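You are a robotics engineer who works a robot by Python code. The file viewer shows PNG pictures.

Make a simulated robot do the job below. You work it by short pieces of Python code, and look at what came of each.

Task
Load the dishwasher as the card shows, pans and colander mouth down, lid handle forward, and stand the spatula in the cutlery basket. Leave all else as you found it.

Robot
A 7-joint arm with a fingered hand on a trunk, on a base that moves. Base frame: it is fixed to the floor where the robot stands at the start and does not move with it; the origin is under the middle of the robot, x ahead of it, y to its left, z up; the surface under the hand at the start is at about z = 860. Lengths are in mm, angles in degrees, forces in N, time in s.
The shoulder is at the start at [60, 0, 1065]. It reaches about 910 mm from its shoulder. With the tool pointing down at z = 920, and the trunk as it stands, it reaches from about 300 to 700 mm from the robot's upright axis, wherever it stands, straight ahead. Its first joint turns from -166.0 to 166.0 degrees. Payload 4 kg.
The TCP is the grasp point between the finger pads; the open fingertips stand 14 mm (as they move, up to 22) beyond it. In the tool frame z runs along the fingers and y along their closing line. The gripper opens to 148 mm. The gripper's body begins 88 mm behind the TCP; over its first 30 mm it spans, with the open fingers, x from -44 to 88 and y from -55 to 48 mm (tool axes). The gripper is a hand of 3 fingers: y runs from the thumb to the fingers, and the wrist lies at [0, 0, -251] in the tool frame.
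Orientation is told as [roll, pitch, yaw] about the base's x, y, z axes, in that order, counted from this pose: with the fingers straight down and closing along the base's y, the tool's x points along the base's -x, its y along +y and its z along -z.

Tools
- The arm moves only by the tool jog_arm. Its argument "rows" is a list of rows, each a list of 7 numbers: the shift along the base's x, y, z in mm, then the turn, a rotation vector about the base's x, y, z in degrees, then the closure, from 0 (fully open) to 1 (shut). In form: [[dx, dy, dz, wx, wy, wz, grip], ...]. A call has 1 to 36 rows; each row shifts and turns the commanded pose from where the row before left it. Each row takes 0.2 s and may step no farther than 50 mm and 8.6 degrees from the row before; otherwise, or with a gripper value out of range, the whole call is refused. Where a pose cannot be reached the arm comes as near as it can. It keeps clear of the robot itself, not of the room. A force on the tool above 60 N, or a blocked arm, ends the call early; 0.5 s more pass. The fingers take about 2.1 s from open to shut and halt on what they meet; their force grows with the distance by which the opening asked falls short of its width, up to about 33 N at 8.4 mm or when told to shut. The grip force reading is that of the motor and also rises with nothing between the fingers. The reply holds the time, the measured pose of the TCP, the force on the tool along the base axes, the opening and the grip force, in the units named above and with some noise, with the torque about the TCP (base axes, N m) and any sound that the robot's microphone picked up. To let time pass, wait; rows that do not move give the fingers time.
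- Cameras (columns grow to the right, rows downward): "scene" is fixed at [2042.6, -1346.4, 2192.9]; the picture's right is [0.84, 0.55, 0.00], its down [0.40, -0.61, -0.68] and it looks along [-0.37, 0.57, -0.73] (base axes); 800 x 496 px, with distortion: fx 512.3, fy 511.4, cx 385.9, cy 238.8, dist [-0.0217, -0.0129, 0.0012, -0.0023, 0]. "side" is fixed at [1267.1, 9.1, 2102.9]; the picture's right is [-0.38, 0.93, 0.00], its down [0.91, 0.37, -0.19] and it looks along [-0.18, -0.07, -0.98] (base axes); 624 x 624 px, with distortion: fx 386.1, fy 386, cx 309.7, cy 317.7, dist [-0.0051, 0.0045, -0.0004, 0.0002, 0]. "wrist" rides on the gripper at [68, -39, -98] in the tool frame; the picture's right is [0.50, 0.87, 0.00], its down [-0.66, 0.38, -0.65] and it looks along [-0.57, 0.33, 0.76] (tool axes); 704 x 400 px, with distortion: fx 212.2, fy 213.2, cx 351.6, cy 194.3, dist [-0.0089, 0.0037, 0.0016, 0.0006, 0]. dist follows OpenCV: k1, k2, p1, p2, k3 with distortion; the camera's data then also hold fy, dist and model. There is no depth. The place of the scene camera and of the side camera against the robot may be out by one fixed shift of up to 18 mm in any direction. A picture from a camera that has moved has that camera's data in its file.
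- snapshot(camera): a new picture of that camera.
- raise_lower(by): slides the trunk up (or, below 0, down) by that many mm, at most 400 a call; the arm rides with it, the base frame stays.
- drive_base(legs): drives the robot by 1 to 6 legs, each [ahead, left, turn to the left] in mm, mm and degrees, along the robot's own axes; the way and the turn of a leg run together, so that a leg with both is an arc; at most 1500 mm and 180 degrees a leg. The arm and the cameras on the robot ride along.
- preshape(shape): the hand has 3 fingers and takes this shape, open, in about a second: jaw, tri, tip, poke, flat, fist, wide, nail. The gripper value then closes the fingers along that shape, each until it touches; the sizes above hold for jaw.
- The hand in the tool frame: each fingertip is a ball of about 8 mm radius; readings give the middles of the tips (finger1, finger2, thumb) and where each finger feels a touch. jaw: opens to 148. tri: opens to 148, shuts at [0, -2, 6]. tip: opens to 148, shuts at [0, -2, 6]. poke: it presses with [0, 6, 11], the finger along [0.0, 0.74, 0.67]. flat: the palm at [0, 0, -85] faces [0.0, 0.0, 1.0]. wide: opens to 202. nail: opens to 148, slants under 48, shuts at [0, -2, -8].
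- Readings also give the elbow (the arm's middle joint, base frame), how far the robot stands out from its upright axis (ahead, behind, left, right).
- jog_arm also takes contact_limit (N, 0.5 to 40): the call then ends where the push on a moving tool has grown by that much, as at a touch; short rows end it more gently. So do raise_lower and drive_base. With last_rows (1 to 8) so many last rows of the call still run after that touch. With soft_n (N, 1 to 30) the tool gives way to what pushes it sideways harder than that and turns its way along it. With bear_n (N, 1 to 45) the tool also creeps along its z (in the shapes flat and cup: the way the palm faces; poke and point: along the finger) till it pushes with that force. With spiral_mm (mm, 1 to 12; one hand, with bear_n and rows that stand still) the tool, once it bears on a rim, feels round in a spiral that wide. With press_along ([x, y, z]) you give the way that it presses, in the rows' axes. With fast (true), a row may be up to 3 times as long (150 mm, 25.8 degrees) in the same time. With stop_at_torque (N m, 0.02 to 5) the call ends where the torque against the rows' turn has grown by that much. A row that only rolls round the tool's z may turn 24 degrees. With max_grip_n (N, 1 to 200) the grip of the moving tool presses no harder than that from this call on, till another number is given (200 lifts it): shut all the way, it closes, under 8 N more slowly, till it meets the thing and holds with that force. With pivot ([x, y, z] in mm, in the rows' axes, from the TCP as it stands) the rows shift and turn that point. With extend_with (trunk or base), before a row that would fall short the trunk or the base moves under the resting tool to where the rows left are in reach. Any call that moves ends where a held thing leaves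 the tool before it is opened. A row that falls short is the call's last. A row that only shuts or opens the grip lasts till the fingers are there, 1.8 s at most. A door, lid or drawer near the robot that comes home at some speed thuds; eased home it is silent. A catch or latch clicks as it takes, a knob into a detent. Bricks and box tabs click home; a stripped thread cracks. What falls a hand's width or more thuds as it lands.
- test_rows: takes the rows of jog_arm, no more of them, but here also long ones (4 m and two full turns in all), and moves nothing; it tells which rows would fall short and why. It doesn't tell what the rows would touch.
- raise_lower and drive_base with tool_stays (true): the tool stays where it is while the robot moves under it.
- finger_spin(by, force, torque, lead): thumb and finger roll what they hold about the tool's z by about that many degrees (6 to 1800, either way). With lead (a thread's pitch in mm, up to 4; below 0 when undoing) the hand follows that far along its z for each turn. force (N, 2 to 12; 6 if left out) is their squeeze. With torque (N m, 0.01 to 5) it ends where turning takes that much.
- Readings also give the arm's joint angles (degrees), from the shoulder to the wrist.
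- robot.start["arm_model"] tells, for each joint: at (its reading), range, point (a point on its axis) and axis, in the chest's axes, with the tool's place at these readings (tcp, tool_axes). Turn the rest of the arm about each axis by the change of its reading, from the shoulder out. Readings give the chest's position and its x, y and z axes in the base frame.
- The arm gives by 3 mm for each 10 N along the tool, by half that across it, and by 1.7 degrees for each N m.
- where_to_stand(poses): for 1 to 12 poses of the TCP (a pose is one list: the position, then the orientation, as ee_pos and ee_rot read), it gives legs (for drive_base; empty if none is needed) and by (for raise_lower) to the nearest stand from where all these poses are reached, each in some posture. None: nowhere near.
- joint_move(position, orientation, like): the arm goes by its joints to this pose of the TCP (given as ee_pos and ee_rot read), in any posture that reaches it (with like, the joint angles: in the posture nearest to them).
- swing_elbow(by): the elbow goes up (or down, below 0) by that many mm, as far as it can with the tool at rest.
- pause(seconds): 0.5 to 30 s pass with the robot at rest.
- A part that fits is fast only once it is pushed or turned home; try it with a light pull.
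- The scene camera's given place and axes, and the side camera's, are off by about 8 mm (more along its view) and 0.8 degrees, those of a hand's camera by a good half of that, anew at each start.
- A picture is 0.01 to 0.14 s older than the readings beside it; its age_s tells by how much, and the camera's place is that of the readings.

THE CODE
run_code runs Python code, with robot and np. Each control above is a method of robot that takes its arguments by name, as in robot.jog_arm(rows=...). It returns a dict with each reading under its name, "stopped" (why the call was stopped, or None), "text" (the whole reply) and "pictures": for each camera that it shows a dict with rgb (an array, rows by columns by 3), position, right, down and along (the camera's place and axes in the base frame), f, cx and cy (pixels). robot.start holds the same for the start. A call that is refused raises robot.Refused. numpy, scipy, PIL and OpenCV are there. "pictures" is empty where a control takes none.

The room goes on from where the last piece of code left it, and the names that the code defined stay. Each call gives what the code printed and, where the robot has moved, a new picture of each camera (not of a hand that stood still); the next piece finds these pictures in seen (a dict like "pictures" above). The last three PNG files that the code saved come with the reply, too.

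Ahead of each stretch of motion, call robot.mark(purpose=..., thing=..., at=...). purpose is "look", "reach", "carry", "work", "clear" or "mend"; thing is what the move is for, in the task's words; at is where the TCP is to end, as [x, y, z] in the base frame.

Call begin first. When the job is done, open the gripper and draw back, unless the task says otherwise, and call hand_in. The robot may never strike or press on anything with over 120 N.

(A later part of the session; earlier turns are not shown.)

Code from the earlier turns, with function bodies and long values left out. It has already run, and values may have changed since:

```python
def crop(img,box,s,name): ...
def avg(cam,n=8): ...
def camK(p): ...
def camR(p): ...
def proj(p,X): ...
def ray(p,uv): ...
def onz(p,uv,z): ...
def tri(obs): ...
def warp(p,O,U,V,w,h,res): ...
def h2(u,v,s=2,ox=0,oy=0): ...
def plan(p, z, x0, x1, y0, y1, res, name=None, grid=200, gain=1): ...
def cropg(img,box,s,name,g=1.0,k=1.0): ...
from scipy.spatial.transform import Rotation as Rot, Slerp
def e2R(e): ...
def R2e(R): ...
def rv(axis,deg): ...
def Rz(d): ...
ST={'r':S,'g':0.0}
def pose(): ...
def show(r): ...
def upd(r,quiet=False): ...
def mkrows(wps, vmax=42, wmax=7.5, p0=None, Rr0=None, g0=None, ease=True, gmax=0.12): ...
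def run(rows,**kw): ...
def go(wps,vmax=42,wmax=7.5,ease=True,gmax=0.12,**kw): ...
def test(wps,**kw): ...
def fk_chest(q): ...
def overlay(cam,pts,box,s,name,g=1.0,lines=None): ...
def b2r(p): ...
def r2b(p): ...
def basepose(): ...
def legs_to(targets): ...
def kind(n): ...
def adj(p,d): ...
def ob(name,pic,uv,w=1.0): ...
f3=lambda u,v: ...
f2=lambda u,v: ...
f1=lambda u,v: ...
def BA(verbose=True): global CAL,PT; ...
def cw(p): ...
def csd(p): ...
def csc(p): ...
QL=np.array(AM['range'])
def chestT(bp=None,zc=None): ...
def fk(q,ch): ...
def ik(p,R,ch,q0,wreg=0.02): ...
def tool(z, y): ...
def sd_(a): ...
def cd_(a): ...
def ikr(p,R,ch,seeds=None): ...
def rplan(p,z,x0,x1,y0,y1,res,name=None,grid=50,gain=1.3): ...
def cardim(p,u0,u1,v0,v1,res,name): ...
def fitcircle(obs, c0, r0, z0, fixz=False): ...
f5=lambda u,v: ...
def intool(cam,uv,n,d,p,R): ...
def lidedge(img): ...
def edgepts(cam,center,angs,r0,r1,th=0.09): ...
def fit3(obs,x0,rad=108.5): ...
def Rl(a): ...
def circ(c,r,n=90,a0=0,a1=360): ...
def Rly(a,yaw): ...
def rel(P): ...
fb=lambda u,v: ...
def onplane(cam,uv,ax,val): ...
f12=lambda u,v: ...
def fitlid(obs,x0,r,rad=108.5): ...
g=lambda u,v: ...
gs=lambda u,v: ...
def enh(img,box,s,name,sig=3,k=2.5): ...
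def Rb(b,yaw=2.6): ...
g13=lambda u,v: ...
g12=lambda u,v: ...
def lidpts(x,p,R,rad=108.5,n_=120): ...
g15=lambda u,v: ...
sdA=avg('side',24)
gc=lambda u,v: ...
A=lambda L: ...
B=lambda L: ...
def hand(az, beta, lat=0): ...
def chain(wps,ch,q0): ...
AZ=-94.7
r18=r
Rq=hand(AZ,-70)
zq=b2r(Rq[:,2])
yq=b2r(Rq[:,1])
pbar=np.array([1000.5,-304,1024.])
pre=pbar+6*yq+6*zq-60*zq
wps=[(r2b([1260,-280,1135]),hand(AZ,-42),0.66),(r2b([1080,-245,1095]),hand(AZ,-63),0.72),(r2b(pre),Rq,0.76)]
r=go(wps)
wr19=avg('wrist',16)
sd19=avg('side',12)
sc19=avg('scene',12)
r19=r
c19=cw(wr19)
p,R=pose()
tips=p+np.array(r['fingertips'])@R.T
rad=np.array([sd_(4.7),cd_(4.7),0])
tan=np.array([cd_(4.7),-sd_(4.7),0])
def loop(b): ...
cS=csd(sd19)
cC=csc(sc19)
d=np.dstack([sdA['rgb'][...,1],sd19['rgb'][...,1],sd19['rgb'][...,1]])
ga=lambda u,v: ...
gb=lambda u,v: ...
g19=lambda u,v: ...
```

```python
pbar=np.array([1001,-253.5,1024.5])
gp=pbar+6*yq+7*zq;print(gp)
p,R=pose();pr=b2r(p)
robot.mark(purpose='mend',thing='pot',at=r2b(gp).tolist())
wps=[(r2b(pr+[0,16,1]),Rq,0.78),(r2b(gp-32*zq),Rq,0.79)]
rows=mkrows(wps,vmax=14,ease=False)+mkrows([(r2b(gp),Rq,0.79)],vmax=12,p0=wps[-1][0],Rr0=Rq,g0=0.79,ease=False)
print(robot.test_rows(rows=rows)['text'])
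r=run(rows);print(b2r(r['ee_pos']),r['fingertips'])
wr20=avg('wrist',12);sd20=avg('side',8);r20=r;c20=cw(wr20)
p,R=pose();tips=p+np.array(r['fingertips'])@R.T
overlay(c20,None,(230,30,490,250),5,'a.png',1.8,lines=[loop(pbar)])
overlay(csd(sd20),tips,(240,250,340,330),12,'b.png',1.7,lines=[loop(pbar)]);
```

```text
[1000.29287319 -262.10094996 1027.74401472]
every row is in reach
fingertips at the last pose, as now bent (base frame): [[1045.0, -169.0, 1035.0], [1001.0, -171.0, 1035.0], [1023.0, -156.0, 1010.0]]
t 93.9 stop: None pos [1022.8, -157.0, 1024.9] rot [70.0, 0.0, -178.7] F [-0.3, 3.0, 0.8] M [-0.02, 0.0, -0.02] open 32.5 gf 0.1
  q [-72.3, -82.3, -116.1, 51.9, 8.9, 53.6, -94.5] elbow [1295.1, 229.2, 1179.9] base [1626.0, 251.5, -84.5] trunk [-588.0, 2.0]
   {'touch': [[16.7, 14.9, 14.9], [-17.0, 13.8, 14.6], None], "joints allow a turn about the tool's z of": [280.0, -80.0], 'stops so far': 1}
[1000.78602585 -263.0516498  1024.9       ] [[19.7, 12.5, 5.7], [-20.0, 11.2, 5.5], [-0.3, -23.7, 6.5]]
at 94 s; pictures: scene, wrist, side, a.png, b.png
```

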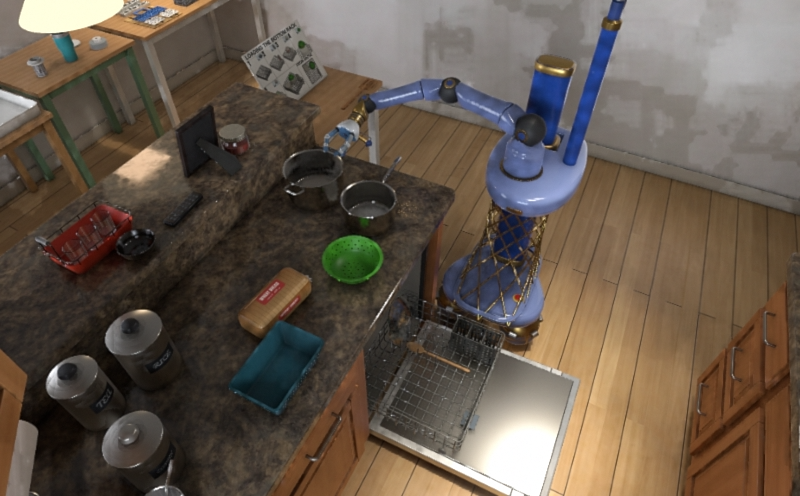

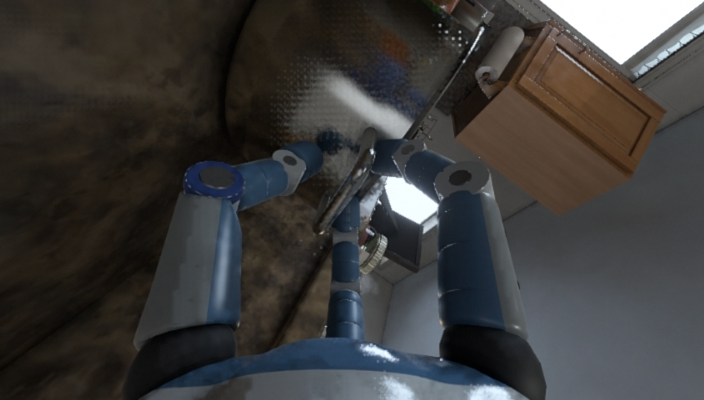

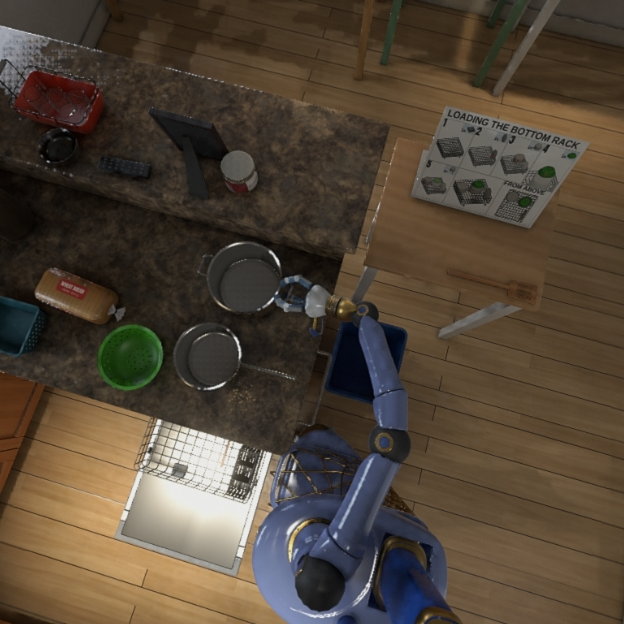

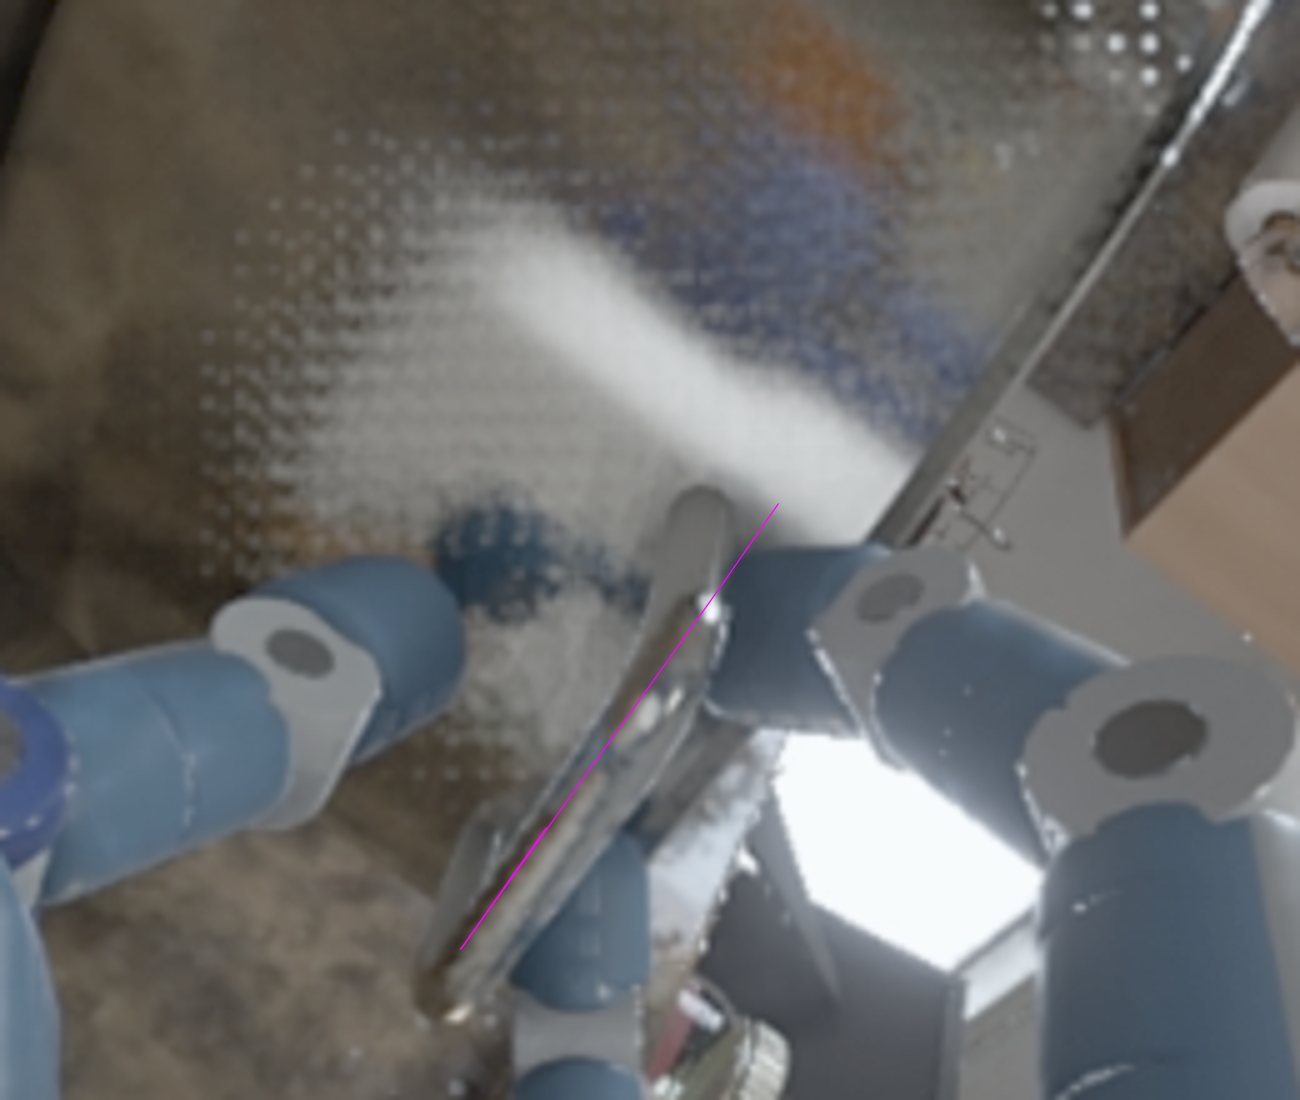

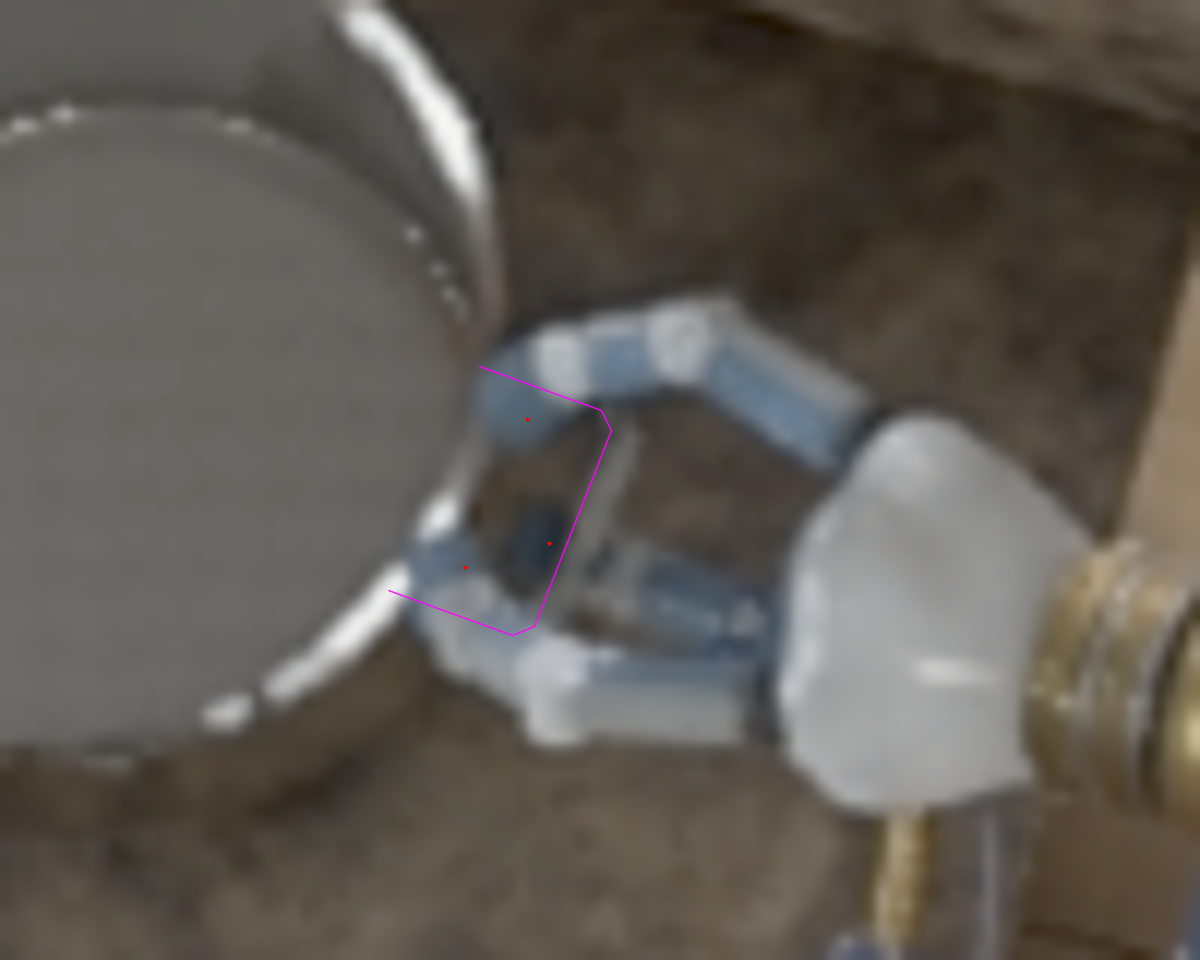

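```python
p,R=pose();pr=b2r(p)
robot.mark(purpose='reach',thing='pot',at=r2b(pr+[0,3,2]).tolist())
r=run(mkrows([(r2b(pr+[0,3,2]),R,0.82)],ease=False)+[[0,0,0,0,0,0,1]]);print(r['fingertips'])
wr21=avg('wrist',6);cropg(wr21['rgb'],(230,30,490,250),5,'a.png',1.8)
```

```text
t 96.5 stop: None pos [1022.0, -155.6, 1026.7] rot [70.0, -0.1, -178.8] F [0.8, 1.4, -1.0] M [0.04, 0.02, -0.01] open 0.0 gf 3.7
  q [-72.1, -82.0, -116.0, 51.9, 8.8, 53.9, -94.2] elbow [1297.2, 232.6, 1180.8] base [1626.0, 251.5, -84.5] trunk [-588.0, 2.0]
   {"joints allow a turn about the tool's z of": [280.0, -80.0], 'stops so far': 1}
[[6.5, 3.0, 6.7], [-5.9, 2.8, 7.3], [0.6, -8.9, 6.0]]
at 96 s; pictures: scene, wrist, side, a.png
```

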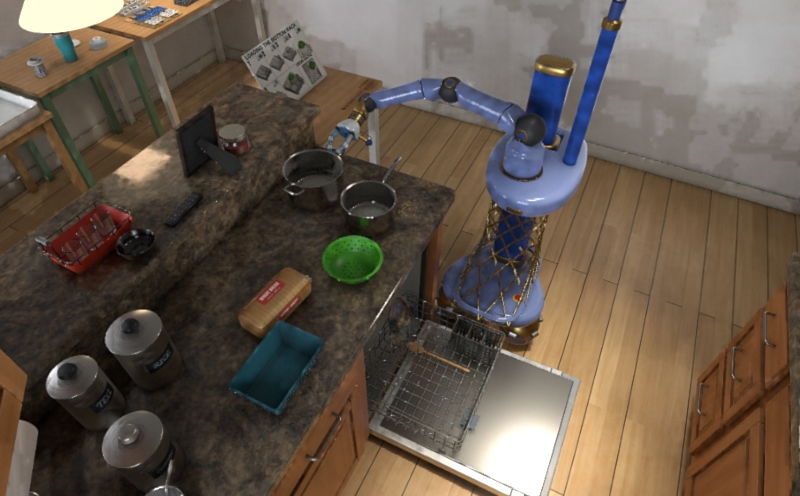

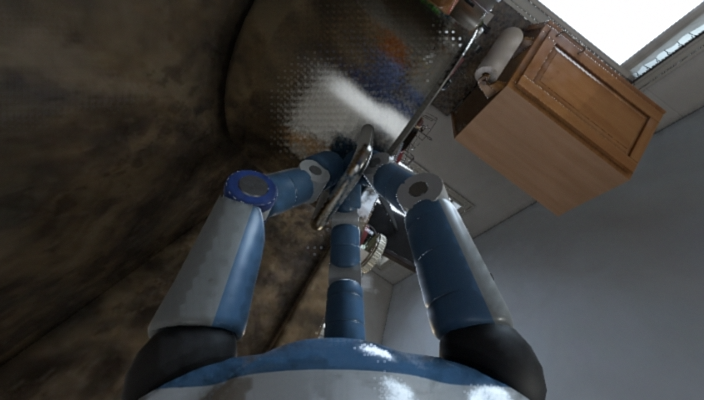

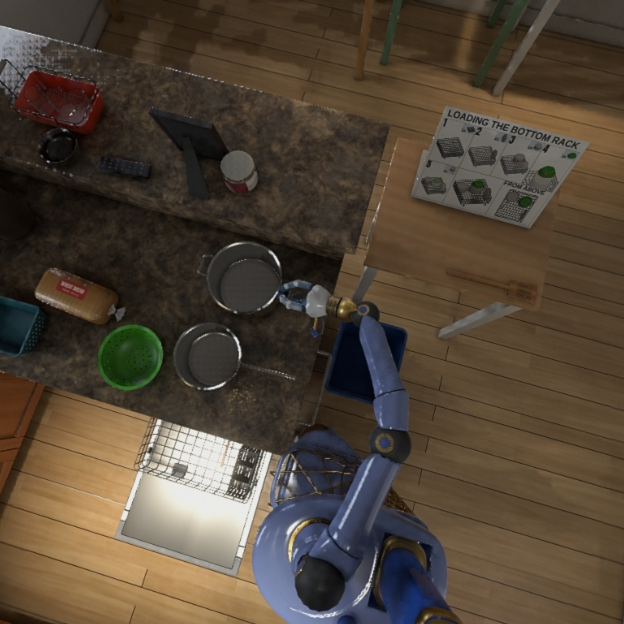

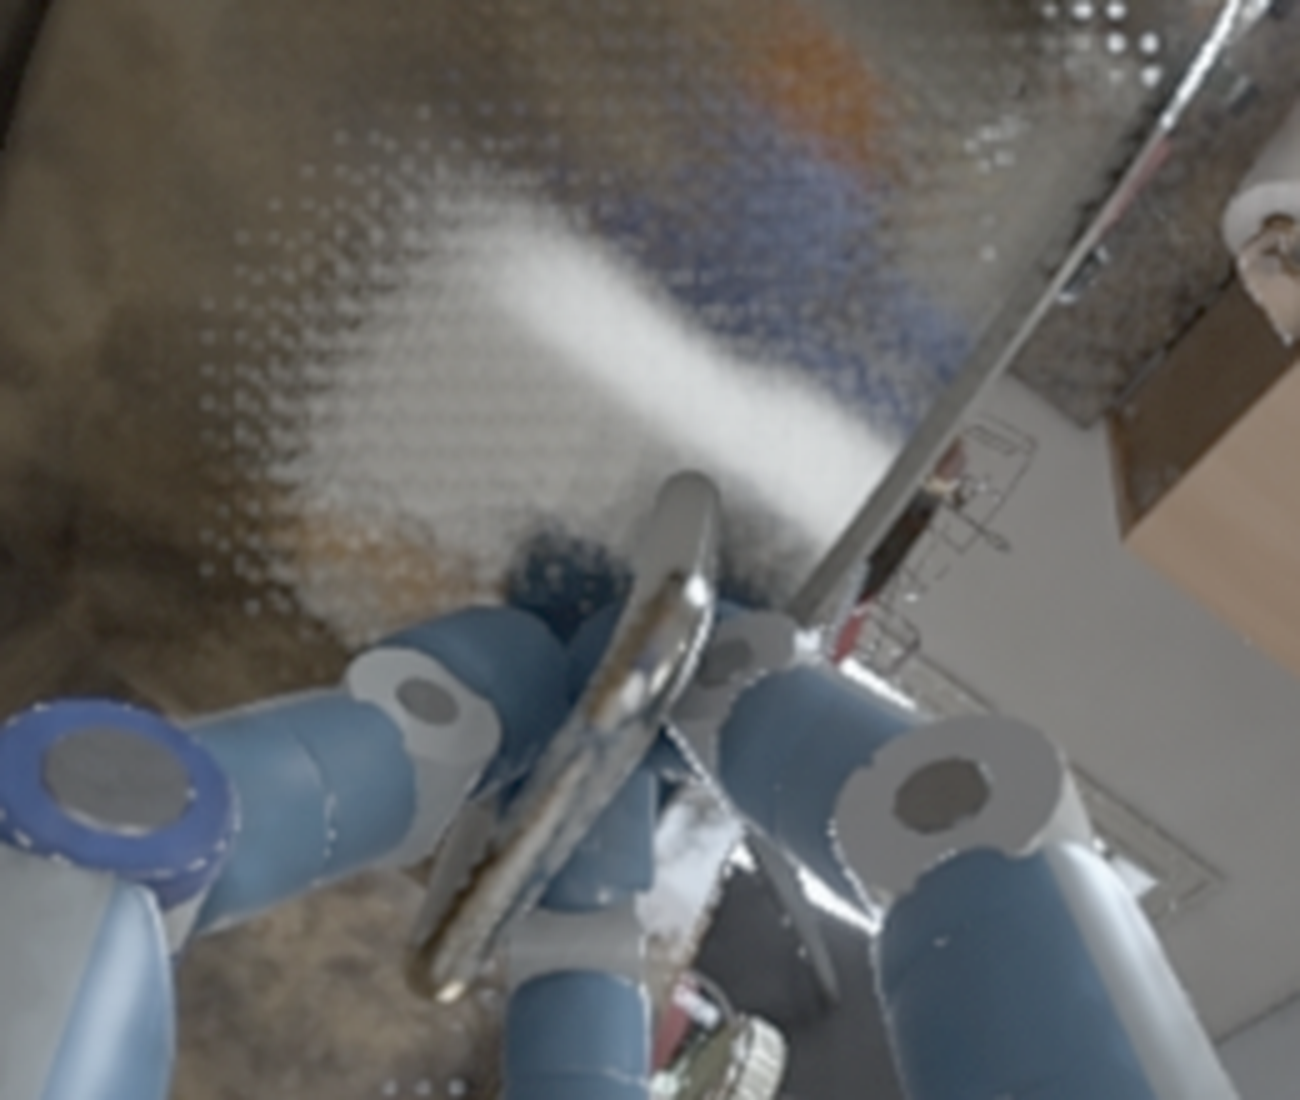

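```python
p,R=pose();pr=b2r(p)
robot.mark(purpose='carry',thing='pot',at=r2b([1001,-270,1065]).tolist())
r=go([(r2b([1001,-270,1065]),hand(AZ,-55,3),1)],vmax=12,wmax=5);print(r['fingertips'],b2r(r['ee_pos']))
wr22=avg('wrist',6);cropg(wr22['rgb'],(230,30,490,250),5,'a.png',1.8)
```

```text
t 98.0 stop: None pos [1024.4, -164.8, 1063.0] rot [55.0, -1.3, 178.8] F [-0.5, -0.5, -3.8] M [-0.06, 0.01, 0.02] open 0.0 gf 32.5
  q [-76.8, -68.6, -124.2, 54.3, 2.9, 52.1, -79.2] elbow [1310.0, 205.3, 1254.7] base [1626.0, 251.5, -84.5] trunk [-588.0, 2.0]
   {"joints allow a turn about the tool's z of": [260.0, -110.0], 'stops so far': 1}
[[4.8, 1.1, 5.6], [-4.0, 1.6, 6.2], [-0.4, -7.3, 5.6]] [1001.56193887 -270.97616613 1063.        ]
at 98 s; pictures: scene, wrist, side, a.png
```

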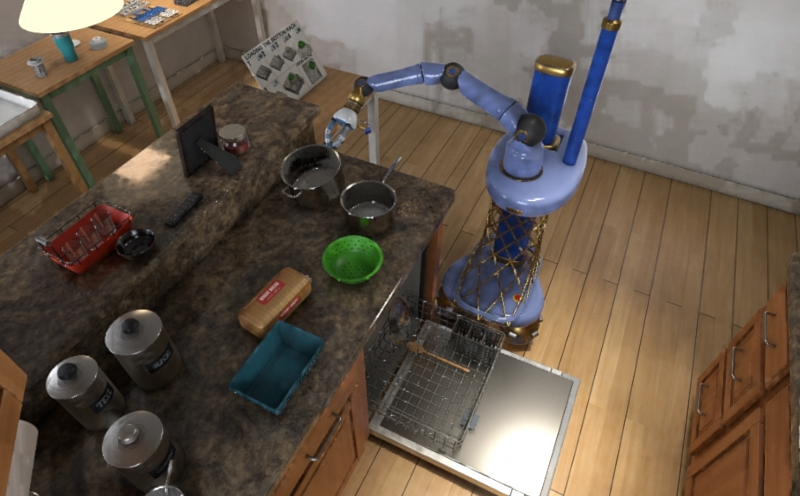

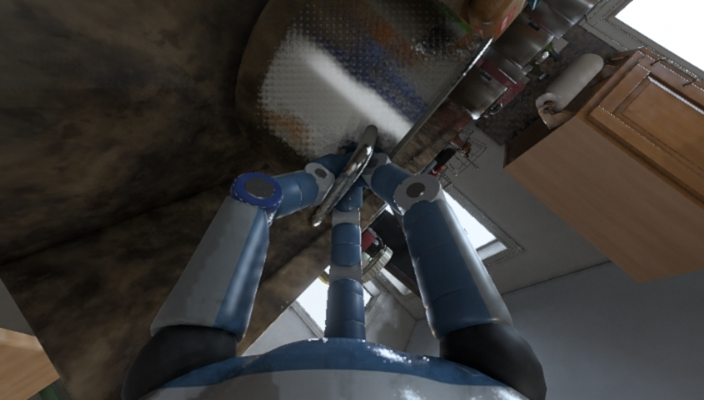

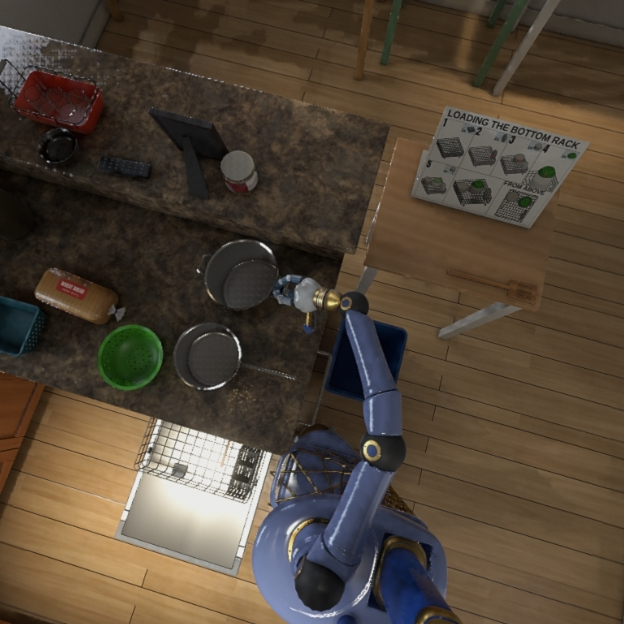

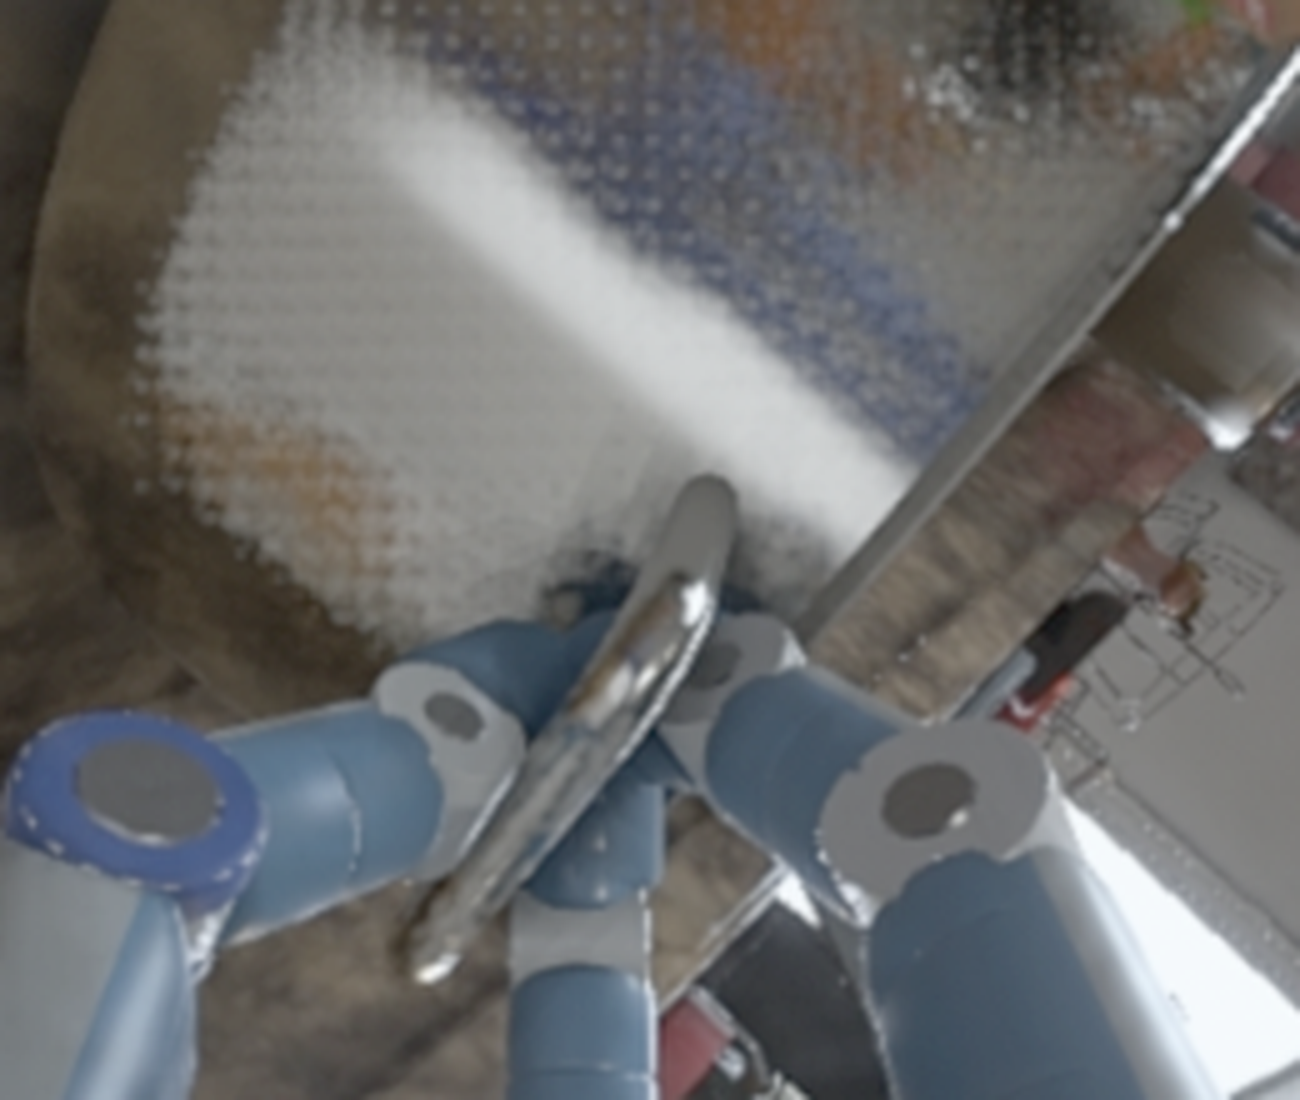

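```python
def jac(q,ch):
    p,R,pts=fk(q,ch);J=np.zeros((6,7))
    for i in range(7):
        d=np.zeros(7);d[i]=0.05;p2,R2,_=fk(q+d,ch);J[:3,i]=(p2-p)/0.05;J[3:,i]=np.degrees(Rot.from_matrix(R2@R.T).as_rotvec())/0.05*4
    return p,R,J
def emu(rows,q0,ch,every=3,verbose=True):
    q=np.array(q0,float);p,R,_=fk(q,ch);out=[]
    for k,row in enumerate(rows):
        for s in range(2):
            p=p+np.array(row[:3])/2;R=Rot.from_rotvec(np.radians(row[3:6])/2).as_matrix()@R
            for it in range(3):
                pp,RR,J=jac(q,ch);e=np.r_[p-pp,np.degrees(Rot.from_matrix(R@RR.T).as_rotvec())*4]
                q=np.clip(q+J.T@np.linalg.solve(J@J.T+0.02*np.eye(6),e),QL[:,0],QL[:,1])
        pp,RR,pts=fk(q,ch);out.append((q.copy(),b2r(pts[3]),b2r(pts[5])))
        if verbose and (k%every==0 or k==len(rows)-1): print(k,b2r(pp).round(),'q',q.round(),'elb',b2r(pts[3]).round(),'d',np.linalg.norm(pts[5]-pts[1]).round(),'err',np.linalg.norm(p-pp).round(1))
    return q
ch=chestT()
rows=mkrows([(r2b([1260,-280,1135]),hand(AZ,-42),0.66),(r2b([1080,-245,1095]),hand(AZ,-63),0.72),(r2b([1004,-255,1048]),Rq,0.76)],p0=np.array(r18['ee_pos']),Rr0=e2R(r18['ee_rot']))
emu(rows,r18['joint angles'],ch);print(r19['joint angles'])
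lift=[(r2b([1002,-305,1115]),hand(AZ,-48,8),1),(r2b([1006,-345,1160]),hand(AZ,-45,11),1),(r2b([1018,-345,1215]),hand(AZ,-45,11),1)]
carry=[(r2b([1060,-315,1285]),hand(AZ,-42,10),1),(r2b([1220,-290,1305]),hand(AZ,-30,4),1),(r2b([1450,-290,1295]),hand(-60,-12,4),1),(r2b([1640,-340,1250]),hand(0,12,8),1)]
print();q=emu(mkrows(lift,vmax=16),ST['r']['joint angles'],ch)
q=emu(mkrows(carry,vmax=28,wmax=4.5,p0=lift[-1][0],Rr0=lift[-1][1]),q,ch)
```

```text
0 [1509. -333. 1128.] q [-49.  -9. -67. 121.  -6.  50. -16.] elb [1588.   22. 1485.] d 389.0 err 0.0
3 [1393. -307. 1132.] q [-45. -23. -79. 122. -12.  40. -28.] elb [1528.   85. 1463.] d 383.0 err 0.0
6 [1276. -283. 1133.] q [-47. -40. -92. 115. -17.  36. -41.] elb [1458.  143. 1408.] d 418.0 err 0.0
9 [1161. -258. 1119.] q [-50. -61. -97.  99. -20.  39. -55.] elb [1391.  183. 1310.] d 486.0 err 0.0
12 [1051. -245. 1079.] q [-59. -82. -96.  73. -20.  48. -72.] elb [1338.  164. 1196.] d 575.0 err 0.0
14 [1000. -253. 1076.] q [-68. -84. -99.  55. -14.  54. -82.] elb [1318.  117. 1180.] d 619.0 err 29.9
[-69.1, -81.8, -110.2, 54.5, 2.0, 53.9, -89.6]

0 [1000. -275. 1071.] q [ -77.  -67. -125.   55.    3.   52.  -78.] elb [1324.   62. 1262.] d 620.0 err 0.0
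3 [1001. -300. 1108.] q [ -83.  -61. -129.   54.    0.   50.  -70.] elb [1336.   34. 1296.] d 621.0 err 0.0
6 [1002. -332. 1140.] q [ -89.  -58. -133.   50.   -2.   51.  -63.] elb [1344.    0. 1310.] d 630.0 err 0.0
9 [1009. -346. 1180.] q [ -93.  -54. -134.   46.   -4.   55.  -58.] elb [1354.  -18. 1325.] d 637.0 err 0.0
12 [1017. -345. 1215.] q [ -94.  -52. -135.   42.   -4.   59.  -56.] elb [1361.  -23. 1336.] d 642.0 err 0.0
0 [1021. -340. 1229.] q [ -94.  -51. -135.   42.   -4.   61.  -56.] elb [1364.  -22. 1341.] d 643.0 err 0.0
3 [1066. -313. 1288.] q [ -90.  -42. -134.   46.   -3.   68.  -53.] elb [1396.   -6. 1383.] d 637.0 err 0.0
6 [1145. -297. 1302.] q [ -84.  -30. -131.   62.    1.   70.  -51.] elb [1452.   15. 1431.] d 604.0 err 0.0
9 [1226. -290. 1305.] q [ -78.  -18. -128.   74.    6.   72.  -50.] elb [1512.   18. 1464.] d 571.0 err 0.0
12 [1307. -287. 1304.] q [ -73.   -7. -124.   83.   12.   76.  -61.] elb [1572.   10. 1482.] d 542.0 err 0.0
15 [1388. -287. 1300.] q [ -71.    5. -123.   90.   19.   82.  -72.] elb [1639.  -11. 1488.] d 518.0 err 0.0
18 [1453. -291. 1295.] q [ -75.   12. -123.   93.   21.   87.  -80.] elb [1681.  -23. 1484.] d 507.0 err 0.0
21 [1505. -297. 1289.] q [ -81.   20. -126.   97.   23.   87.  -89.] elb [1729.  -24. 1475.] d 491.0 err 0.0
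24 [1552. -305. 1281.] q [ -88.   25. -126.  100.   23.   87.  -96.] elb [1761.  -15. 1465.] d 481.0 err 0.0
27 [1592. -315. 1272.] q [ -92.   28. -124.  101.   22.   85. -101.] elb [1781.   -5. 1458.] d 476.0 err 0.0
30 [1623. -328. 1261.] q [ -95.   29. -119.  101.   20.   82. -106.] elb [1.790e+03 1.000e+00 1.455e+03] d 475.0 err 0.0
33 [1639. -340. 1250.] q [ -96.   28. -114.  101.   17.   79. -111.] elb [1790.    2. 1454.] d 475.0 err 0.0
at 98 s; pictures: none, as the robot has not moved
```

```python
rows=mkrows(lift,vmax=16);print(robot.test_rows(rows=rows)['text'])
robot.mark(purpose='carry',thing='pot',at=lift[-1][0].tolist())
r=run(rows);print(r['fingertips'],b2r(r['ee_pos']))
wr23=avg('wrist',2);sd23=avg('side',2);sc23=avg('scene',2);r23=r
cropg(sd23['rgb'],(150,190,400,400),5,'a.png',1.6);cropg(sc23['rgb'],(240,60,440,240),6,'b.png',1.7)
```

```text
every row is in reach
fingertips at the last pose, as now bent (base frame): [[1052.0, -242.0, 1213.0], [1043.0, -242.0, 1215.0], [1047.0, -236.0, 1208.0]]
t 101.1 stop: None pos [1047.0, -235.6, 1216.7] rot [45.7, -7.8, 173.6] F [-0.3, 1.2, -9.6] M [-0.07, 0.01, -0.01] open 0.0 gf 32.8
  q [-91.6, -54.7, -126.0, 42.2, -12.4, 59.4, -53.3] elbow [1350.8, 125.1, 1328.7] base [1626.0, 251.5, -84.5] trunk [-588.0, 2.0]
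   {"joints allow a turn about the tool's z of": [230.0, -130.0], 'stops so far': 1}
[[6.1, 1.8, 6.3], [-3.5, 0.8, 6.0], [-0.4, -7.3, 5.6]] [1016.6375185  -343.75065959 1216.7       ]
at 101 s; pictures: scene, wrist, side, a.png, b.png
```

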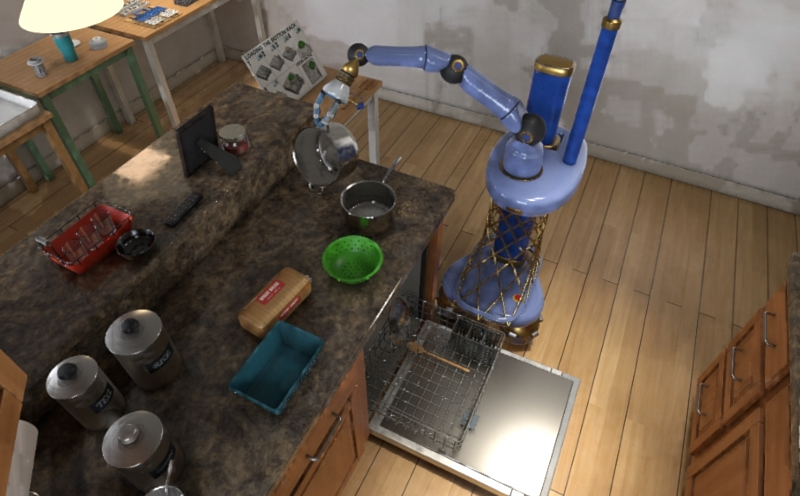

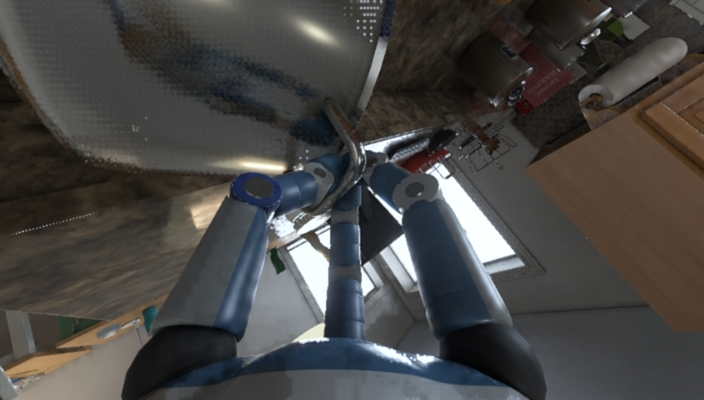

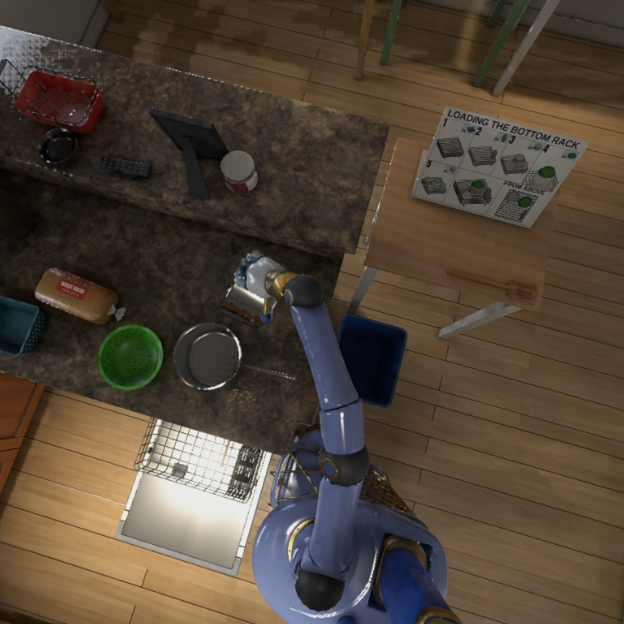

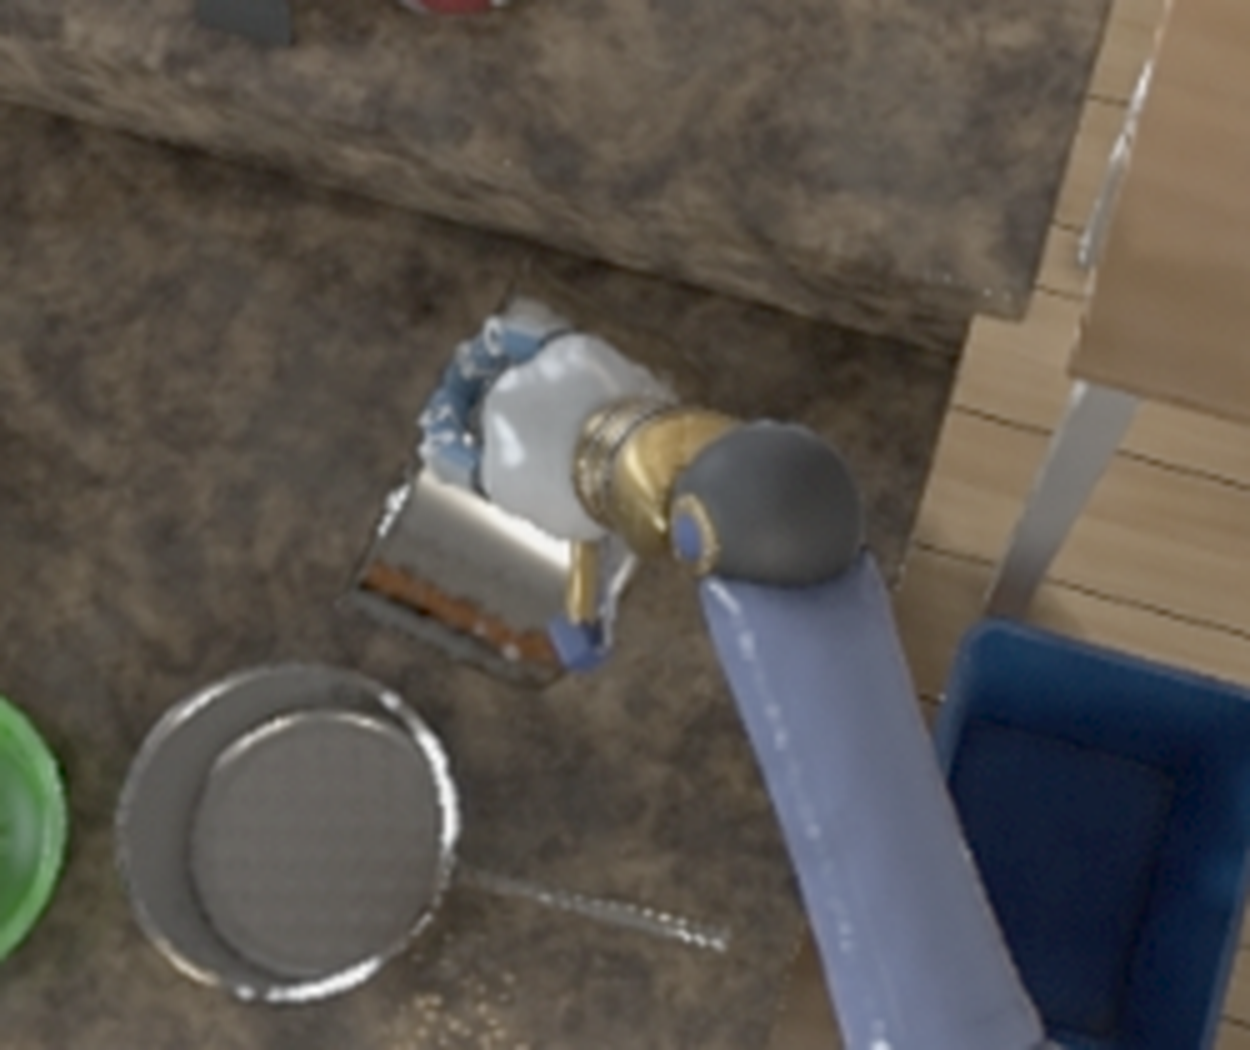

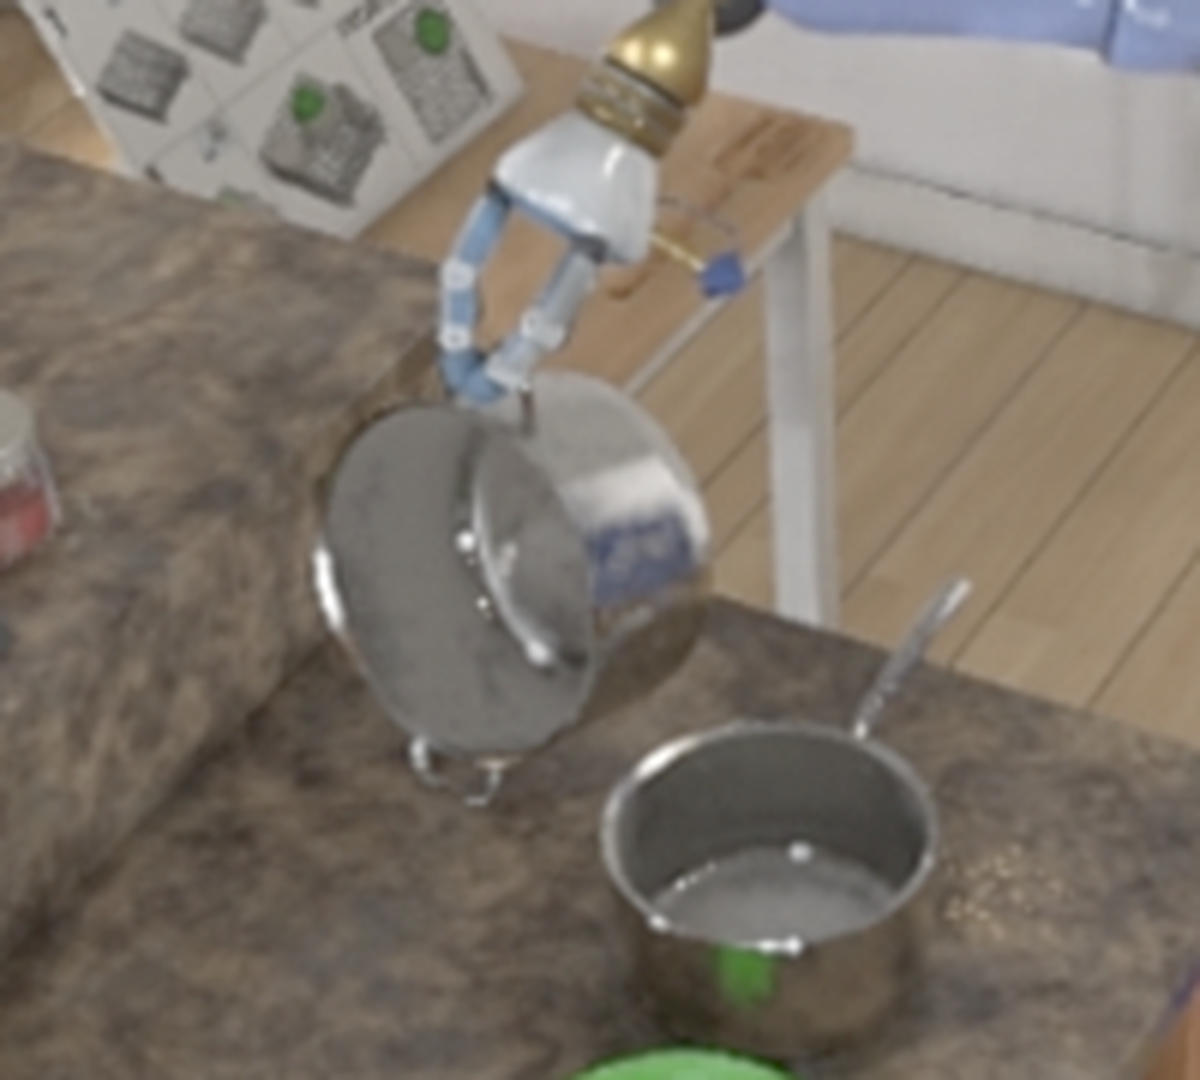

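```python
def smooth(rows,n=4):
    # spread start and stop over n rows (moving average), keeps the total
    A=np.array(rows,float);g=np.r_[A[:,6],np.full(n-1,A[-1,6])];k=np.ones(n)/n
    B=np.stack([np.convolve(A[:,i],k) for i in range(6)],1)
    return [[round(float(x),3) for x in r] for r in np.c_[B,g]]
carry=[(r2b([1060,-315,1290]),hand(AZ,-42,10),1),(r2b([1220,-290,1310]),hand(AZ,-30,4),1),(r2b([1450,-300,1300]),hand(-60,-10,4),1),(r2b([1635,-420,1240]),hand(0,15,8),1)]
rows=smooth(mkrows(carry,vmax=32,wmax=5,ease=False),4);print(len(rows),robot.test_rows(rows=rows[:36])['text'])
robot.mark(purpose='carry',thing='pot',at=r2b([1635,-420,680]).tolist())
r=run(rows);print(r['fingertips'],b2r(r['ee_pos']))
sd24=avg('side',2);sc24=avg('scene',2)
cropg(sc24['rgb'],(400,40,620,300),4,'b.png',1.5)
```

```text
32 every row is in reach
fingertips at the last pose, as now bent (base frame): [[1670.0, -243.0, 1234.0], [1671.0, -253.0, 1235.0], [1663.0, -250.0, 1237.0]]
t 107.8 stop: None pos [1670.8, -249.4, 1239.6] rot [-14.9, -7.4, -81.9] F [0.6, -0.1, -9.6] M [0.02, -0.03, 0.03] open 0.0 gf 33.2
  q [-68.4, 29.6, -87.3, 87.8, 18.0, 78.6, -108.6] elbow [1782.2, 108.8, 1446.4] base [1626.0, 251.4, -84.5] trunk [-588.0, 2.0]
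   {'touch': [[22.0, 2.1, -5.9], None, None], "joints allow a turn about the tool's z of": [310.0, -80.0], 'stops so far': 1}
[[5.9, 0.9, 6.9], [-3.0, 2.3, 5.8], [-0.4, -7.3, 5.6]] [1635.57778404 -422.67991713 1239.6       ]
at 108 s; pictures: scene, wrist, side, b.png
```

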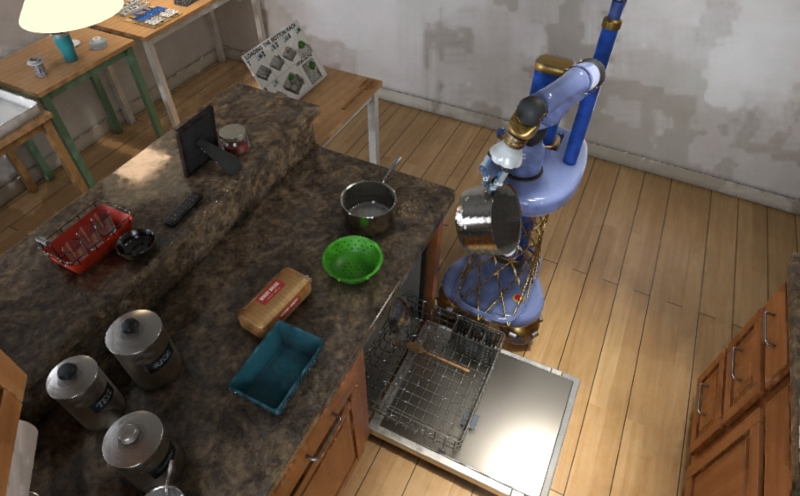

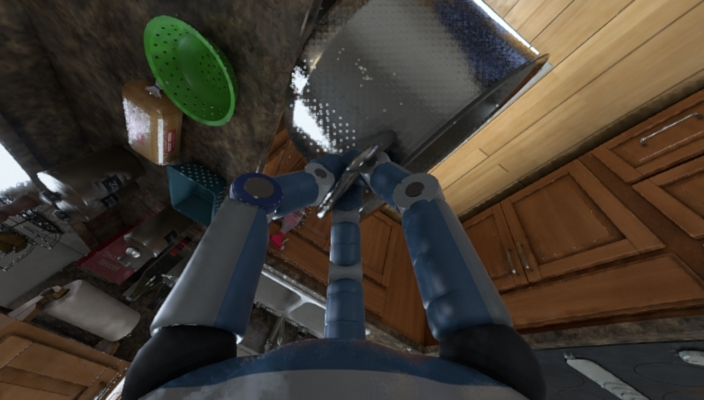

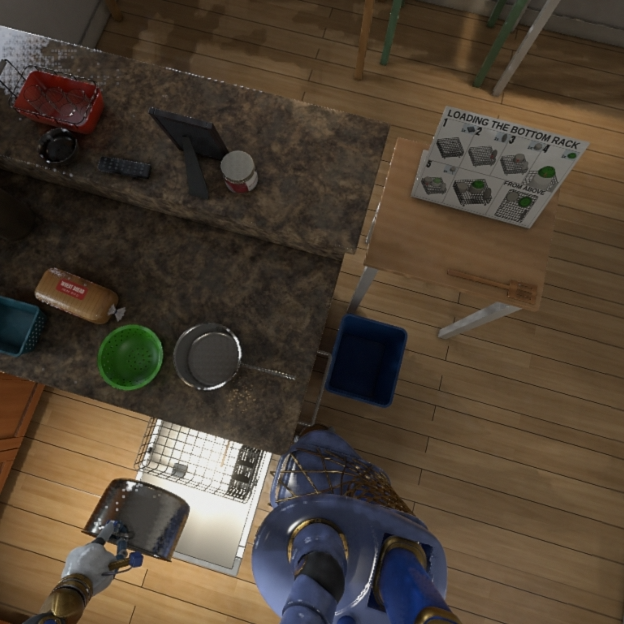

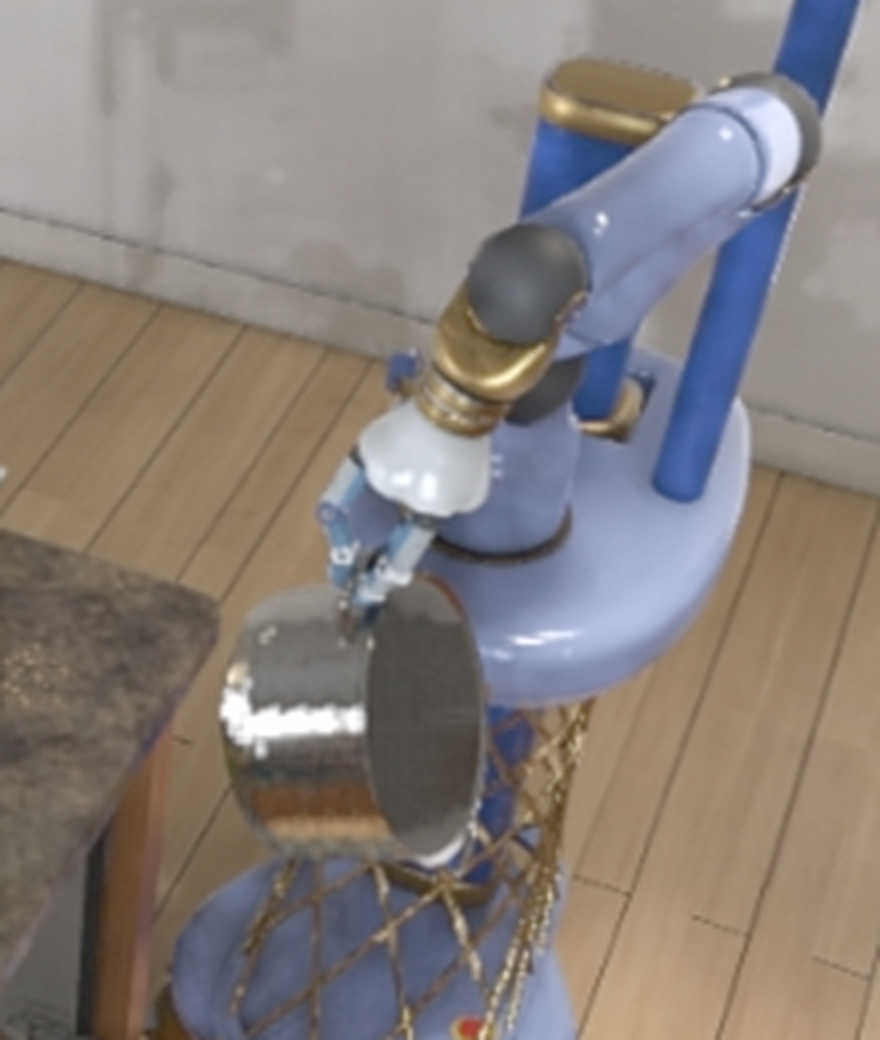

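```python
wr24=avg('wrist',4);sd24=avg('side',4);sc24=avg('scene',4);r24=ST['r']
def potframe(bar,az,phi,rho):
    # h: from pot centre toward held bar; m: mouth direction (room axes)
    e=np.array([cd_(az),sd_(az),0]);l=np.array([-sd_(az),cd_(az),0]);up=np.array([0,0,1.])
    h=up*cd_(phi)+e*sd_(phi);m=e*cd_(phi)-up*sd_(phi)
    h=h*cd_(rho)+l*sd_(rho);t=np.cross(h,m)
    return np.array(bar,float)-135*h,h,m,t
def potlines(bar,az,phi,rho,n=120):
    c,h,m,t=potframe(bar,az,phi,rho);a=np.linspace(0,2*np.pi,n)
    ring=lambda r,z:r2b(c+z*m+r*(np.outer(np.cos(a),h)+np.outer(np.sin(a),t)))
    lp=lambda s:r2b([c+s*100*h-7*m-30*t,c+s*131*h-30*t,c+s*135*h-26*t,c+s*135*h+26*t,c+s*131*h+30*t,c+s*100*h-7*m+30*t])
    return [ring(108,10),ring(102,-104),ring(94,-112),lp(1),lp(-1)]
p,R=pose();bar=b2r(p+R@[0,-3,-9]);print(bar)
L=potlines(bar,0,-24,0)
overlay(csd(sd24),None,(60,460,220,624),6,'a.png',1.5,lines=L);overlay(csc(sc24),None,(440,160,540,280),8,'b.png',1.5,lines=L);overlay(cw(wr24),None,(260,0,580,260),4,'c.png',1.7,lines=L);
```

```text
[1634.94855541 -421.48263273 1248.98991914]
at 108 s; pictures: a.png, b.png, c.png
```

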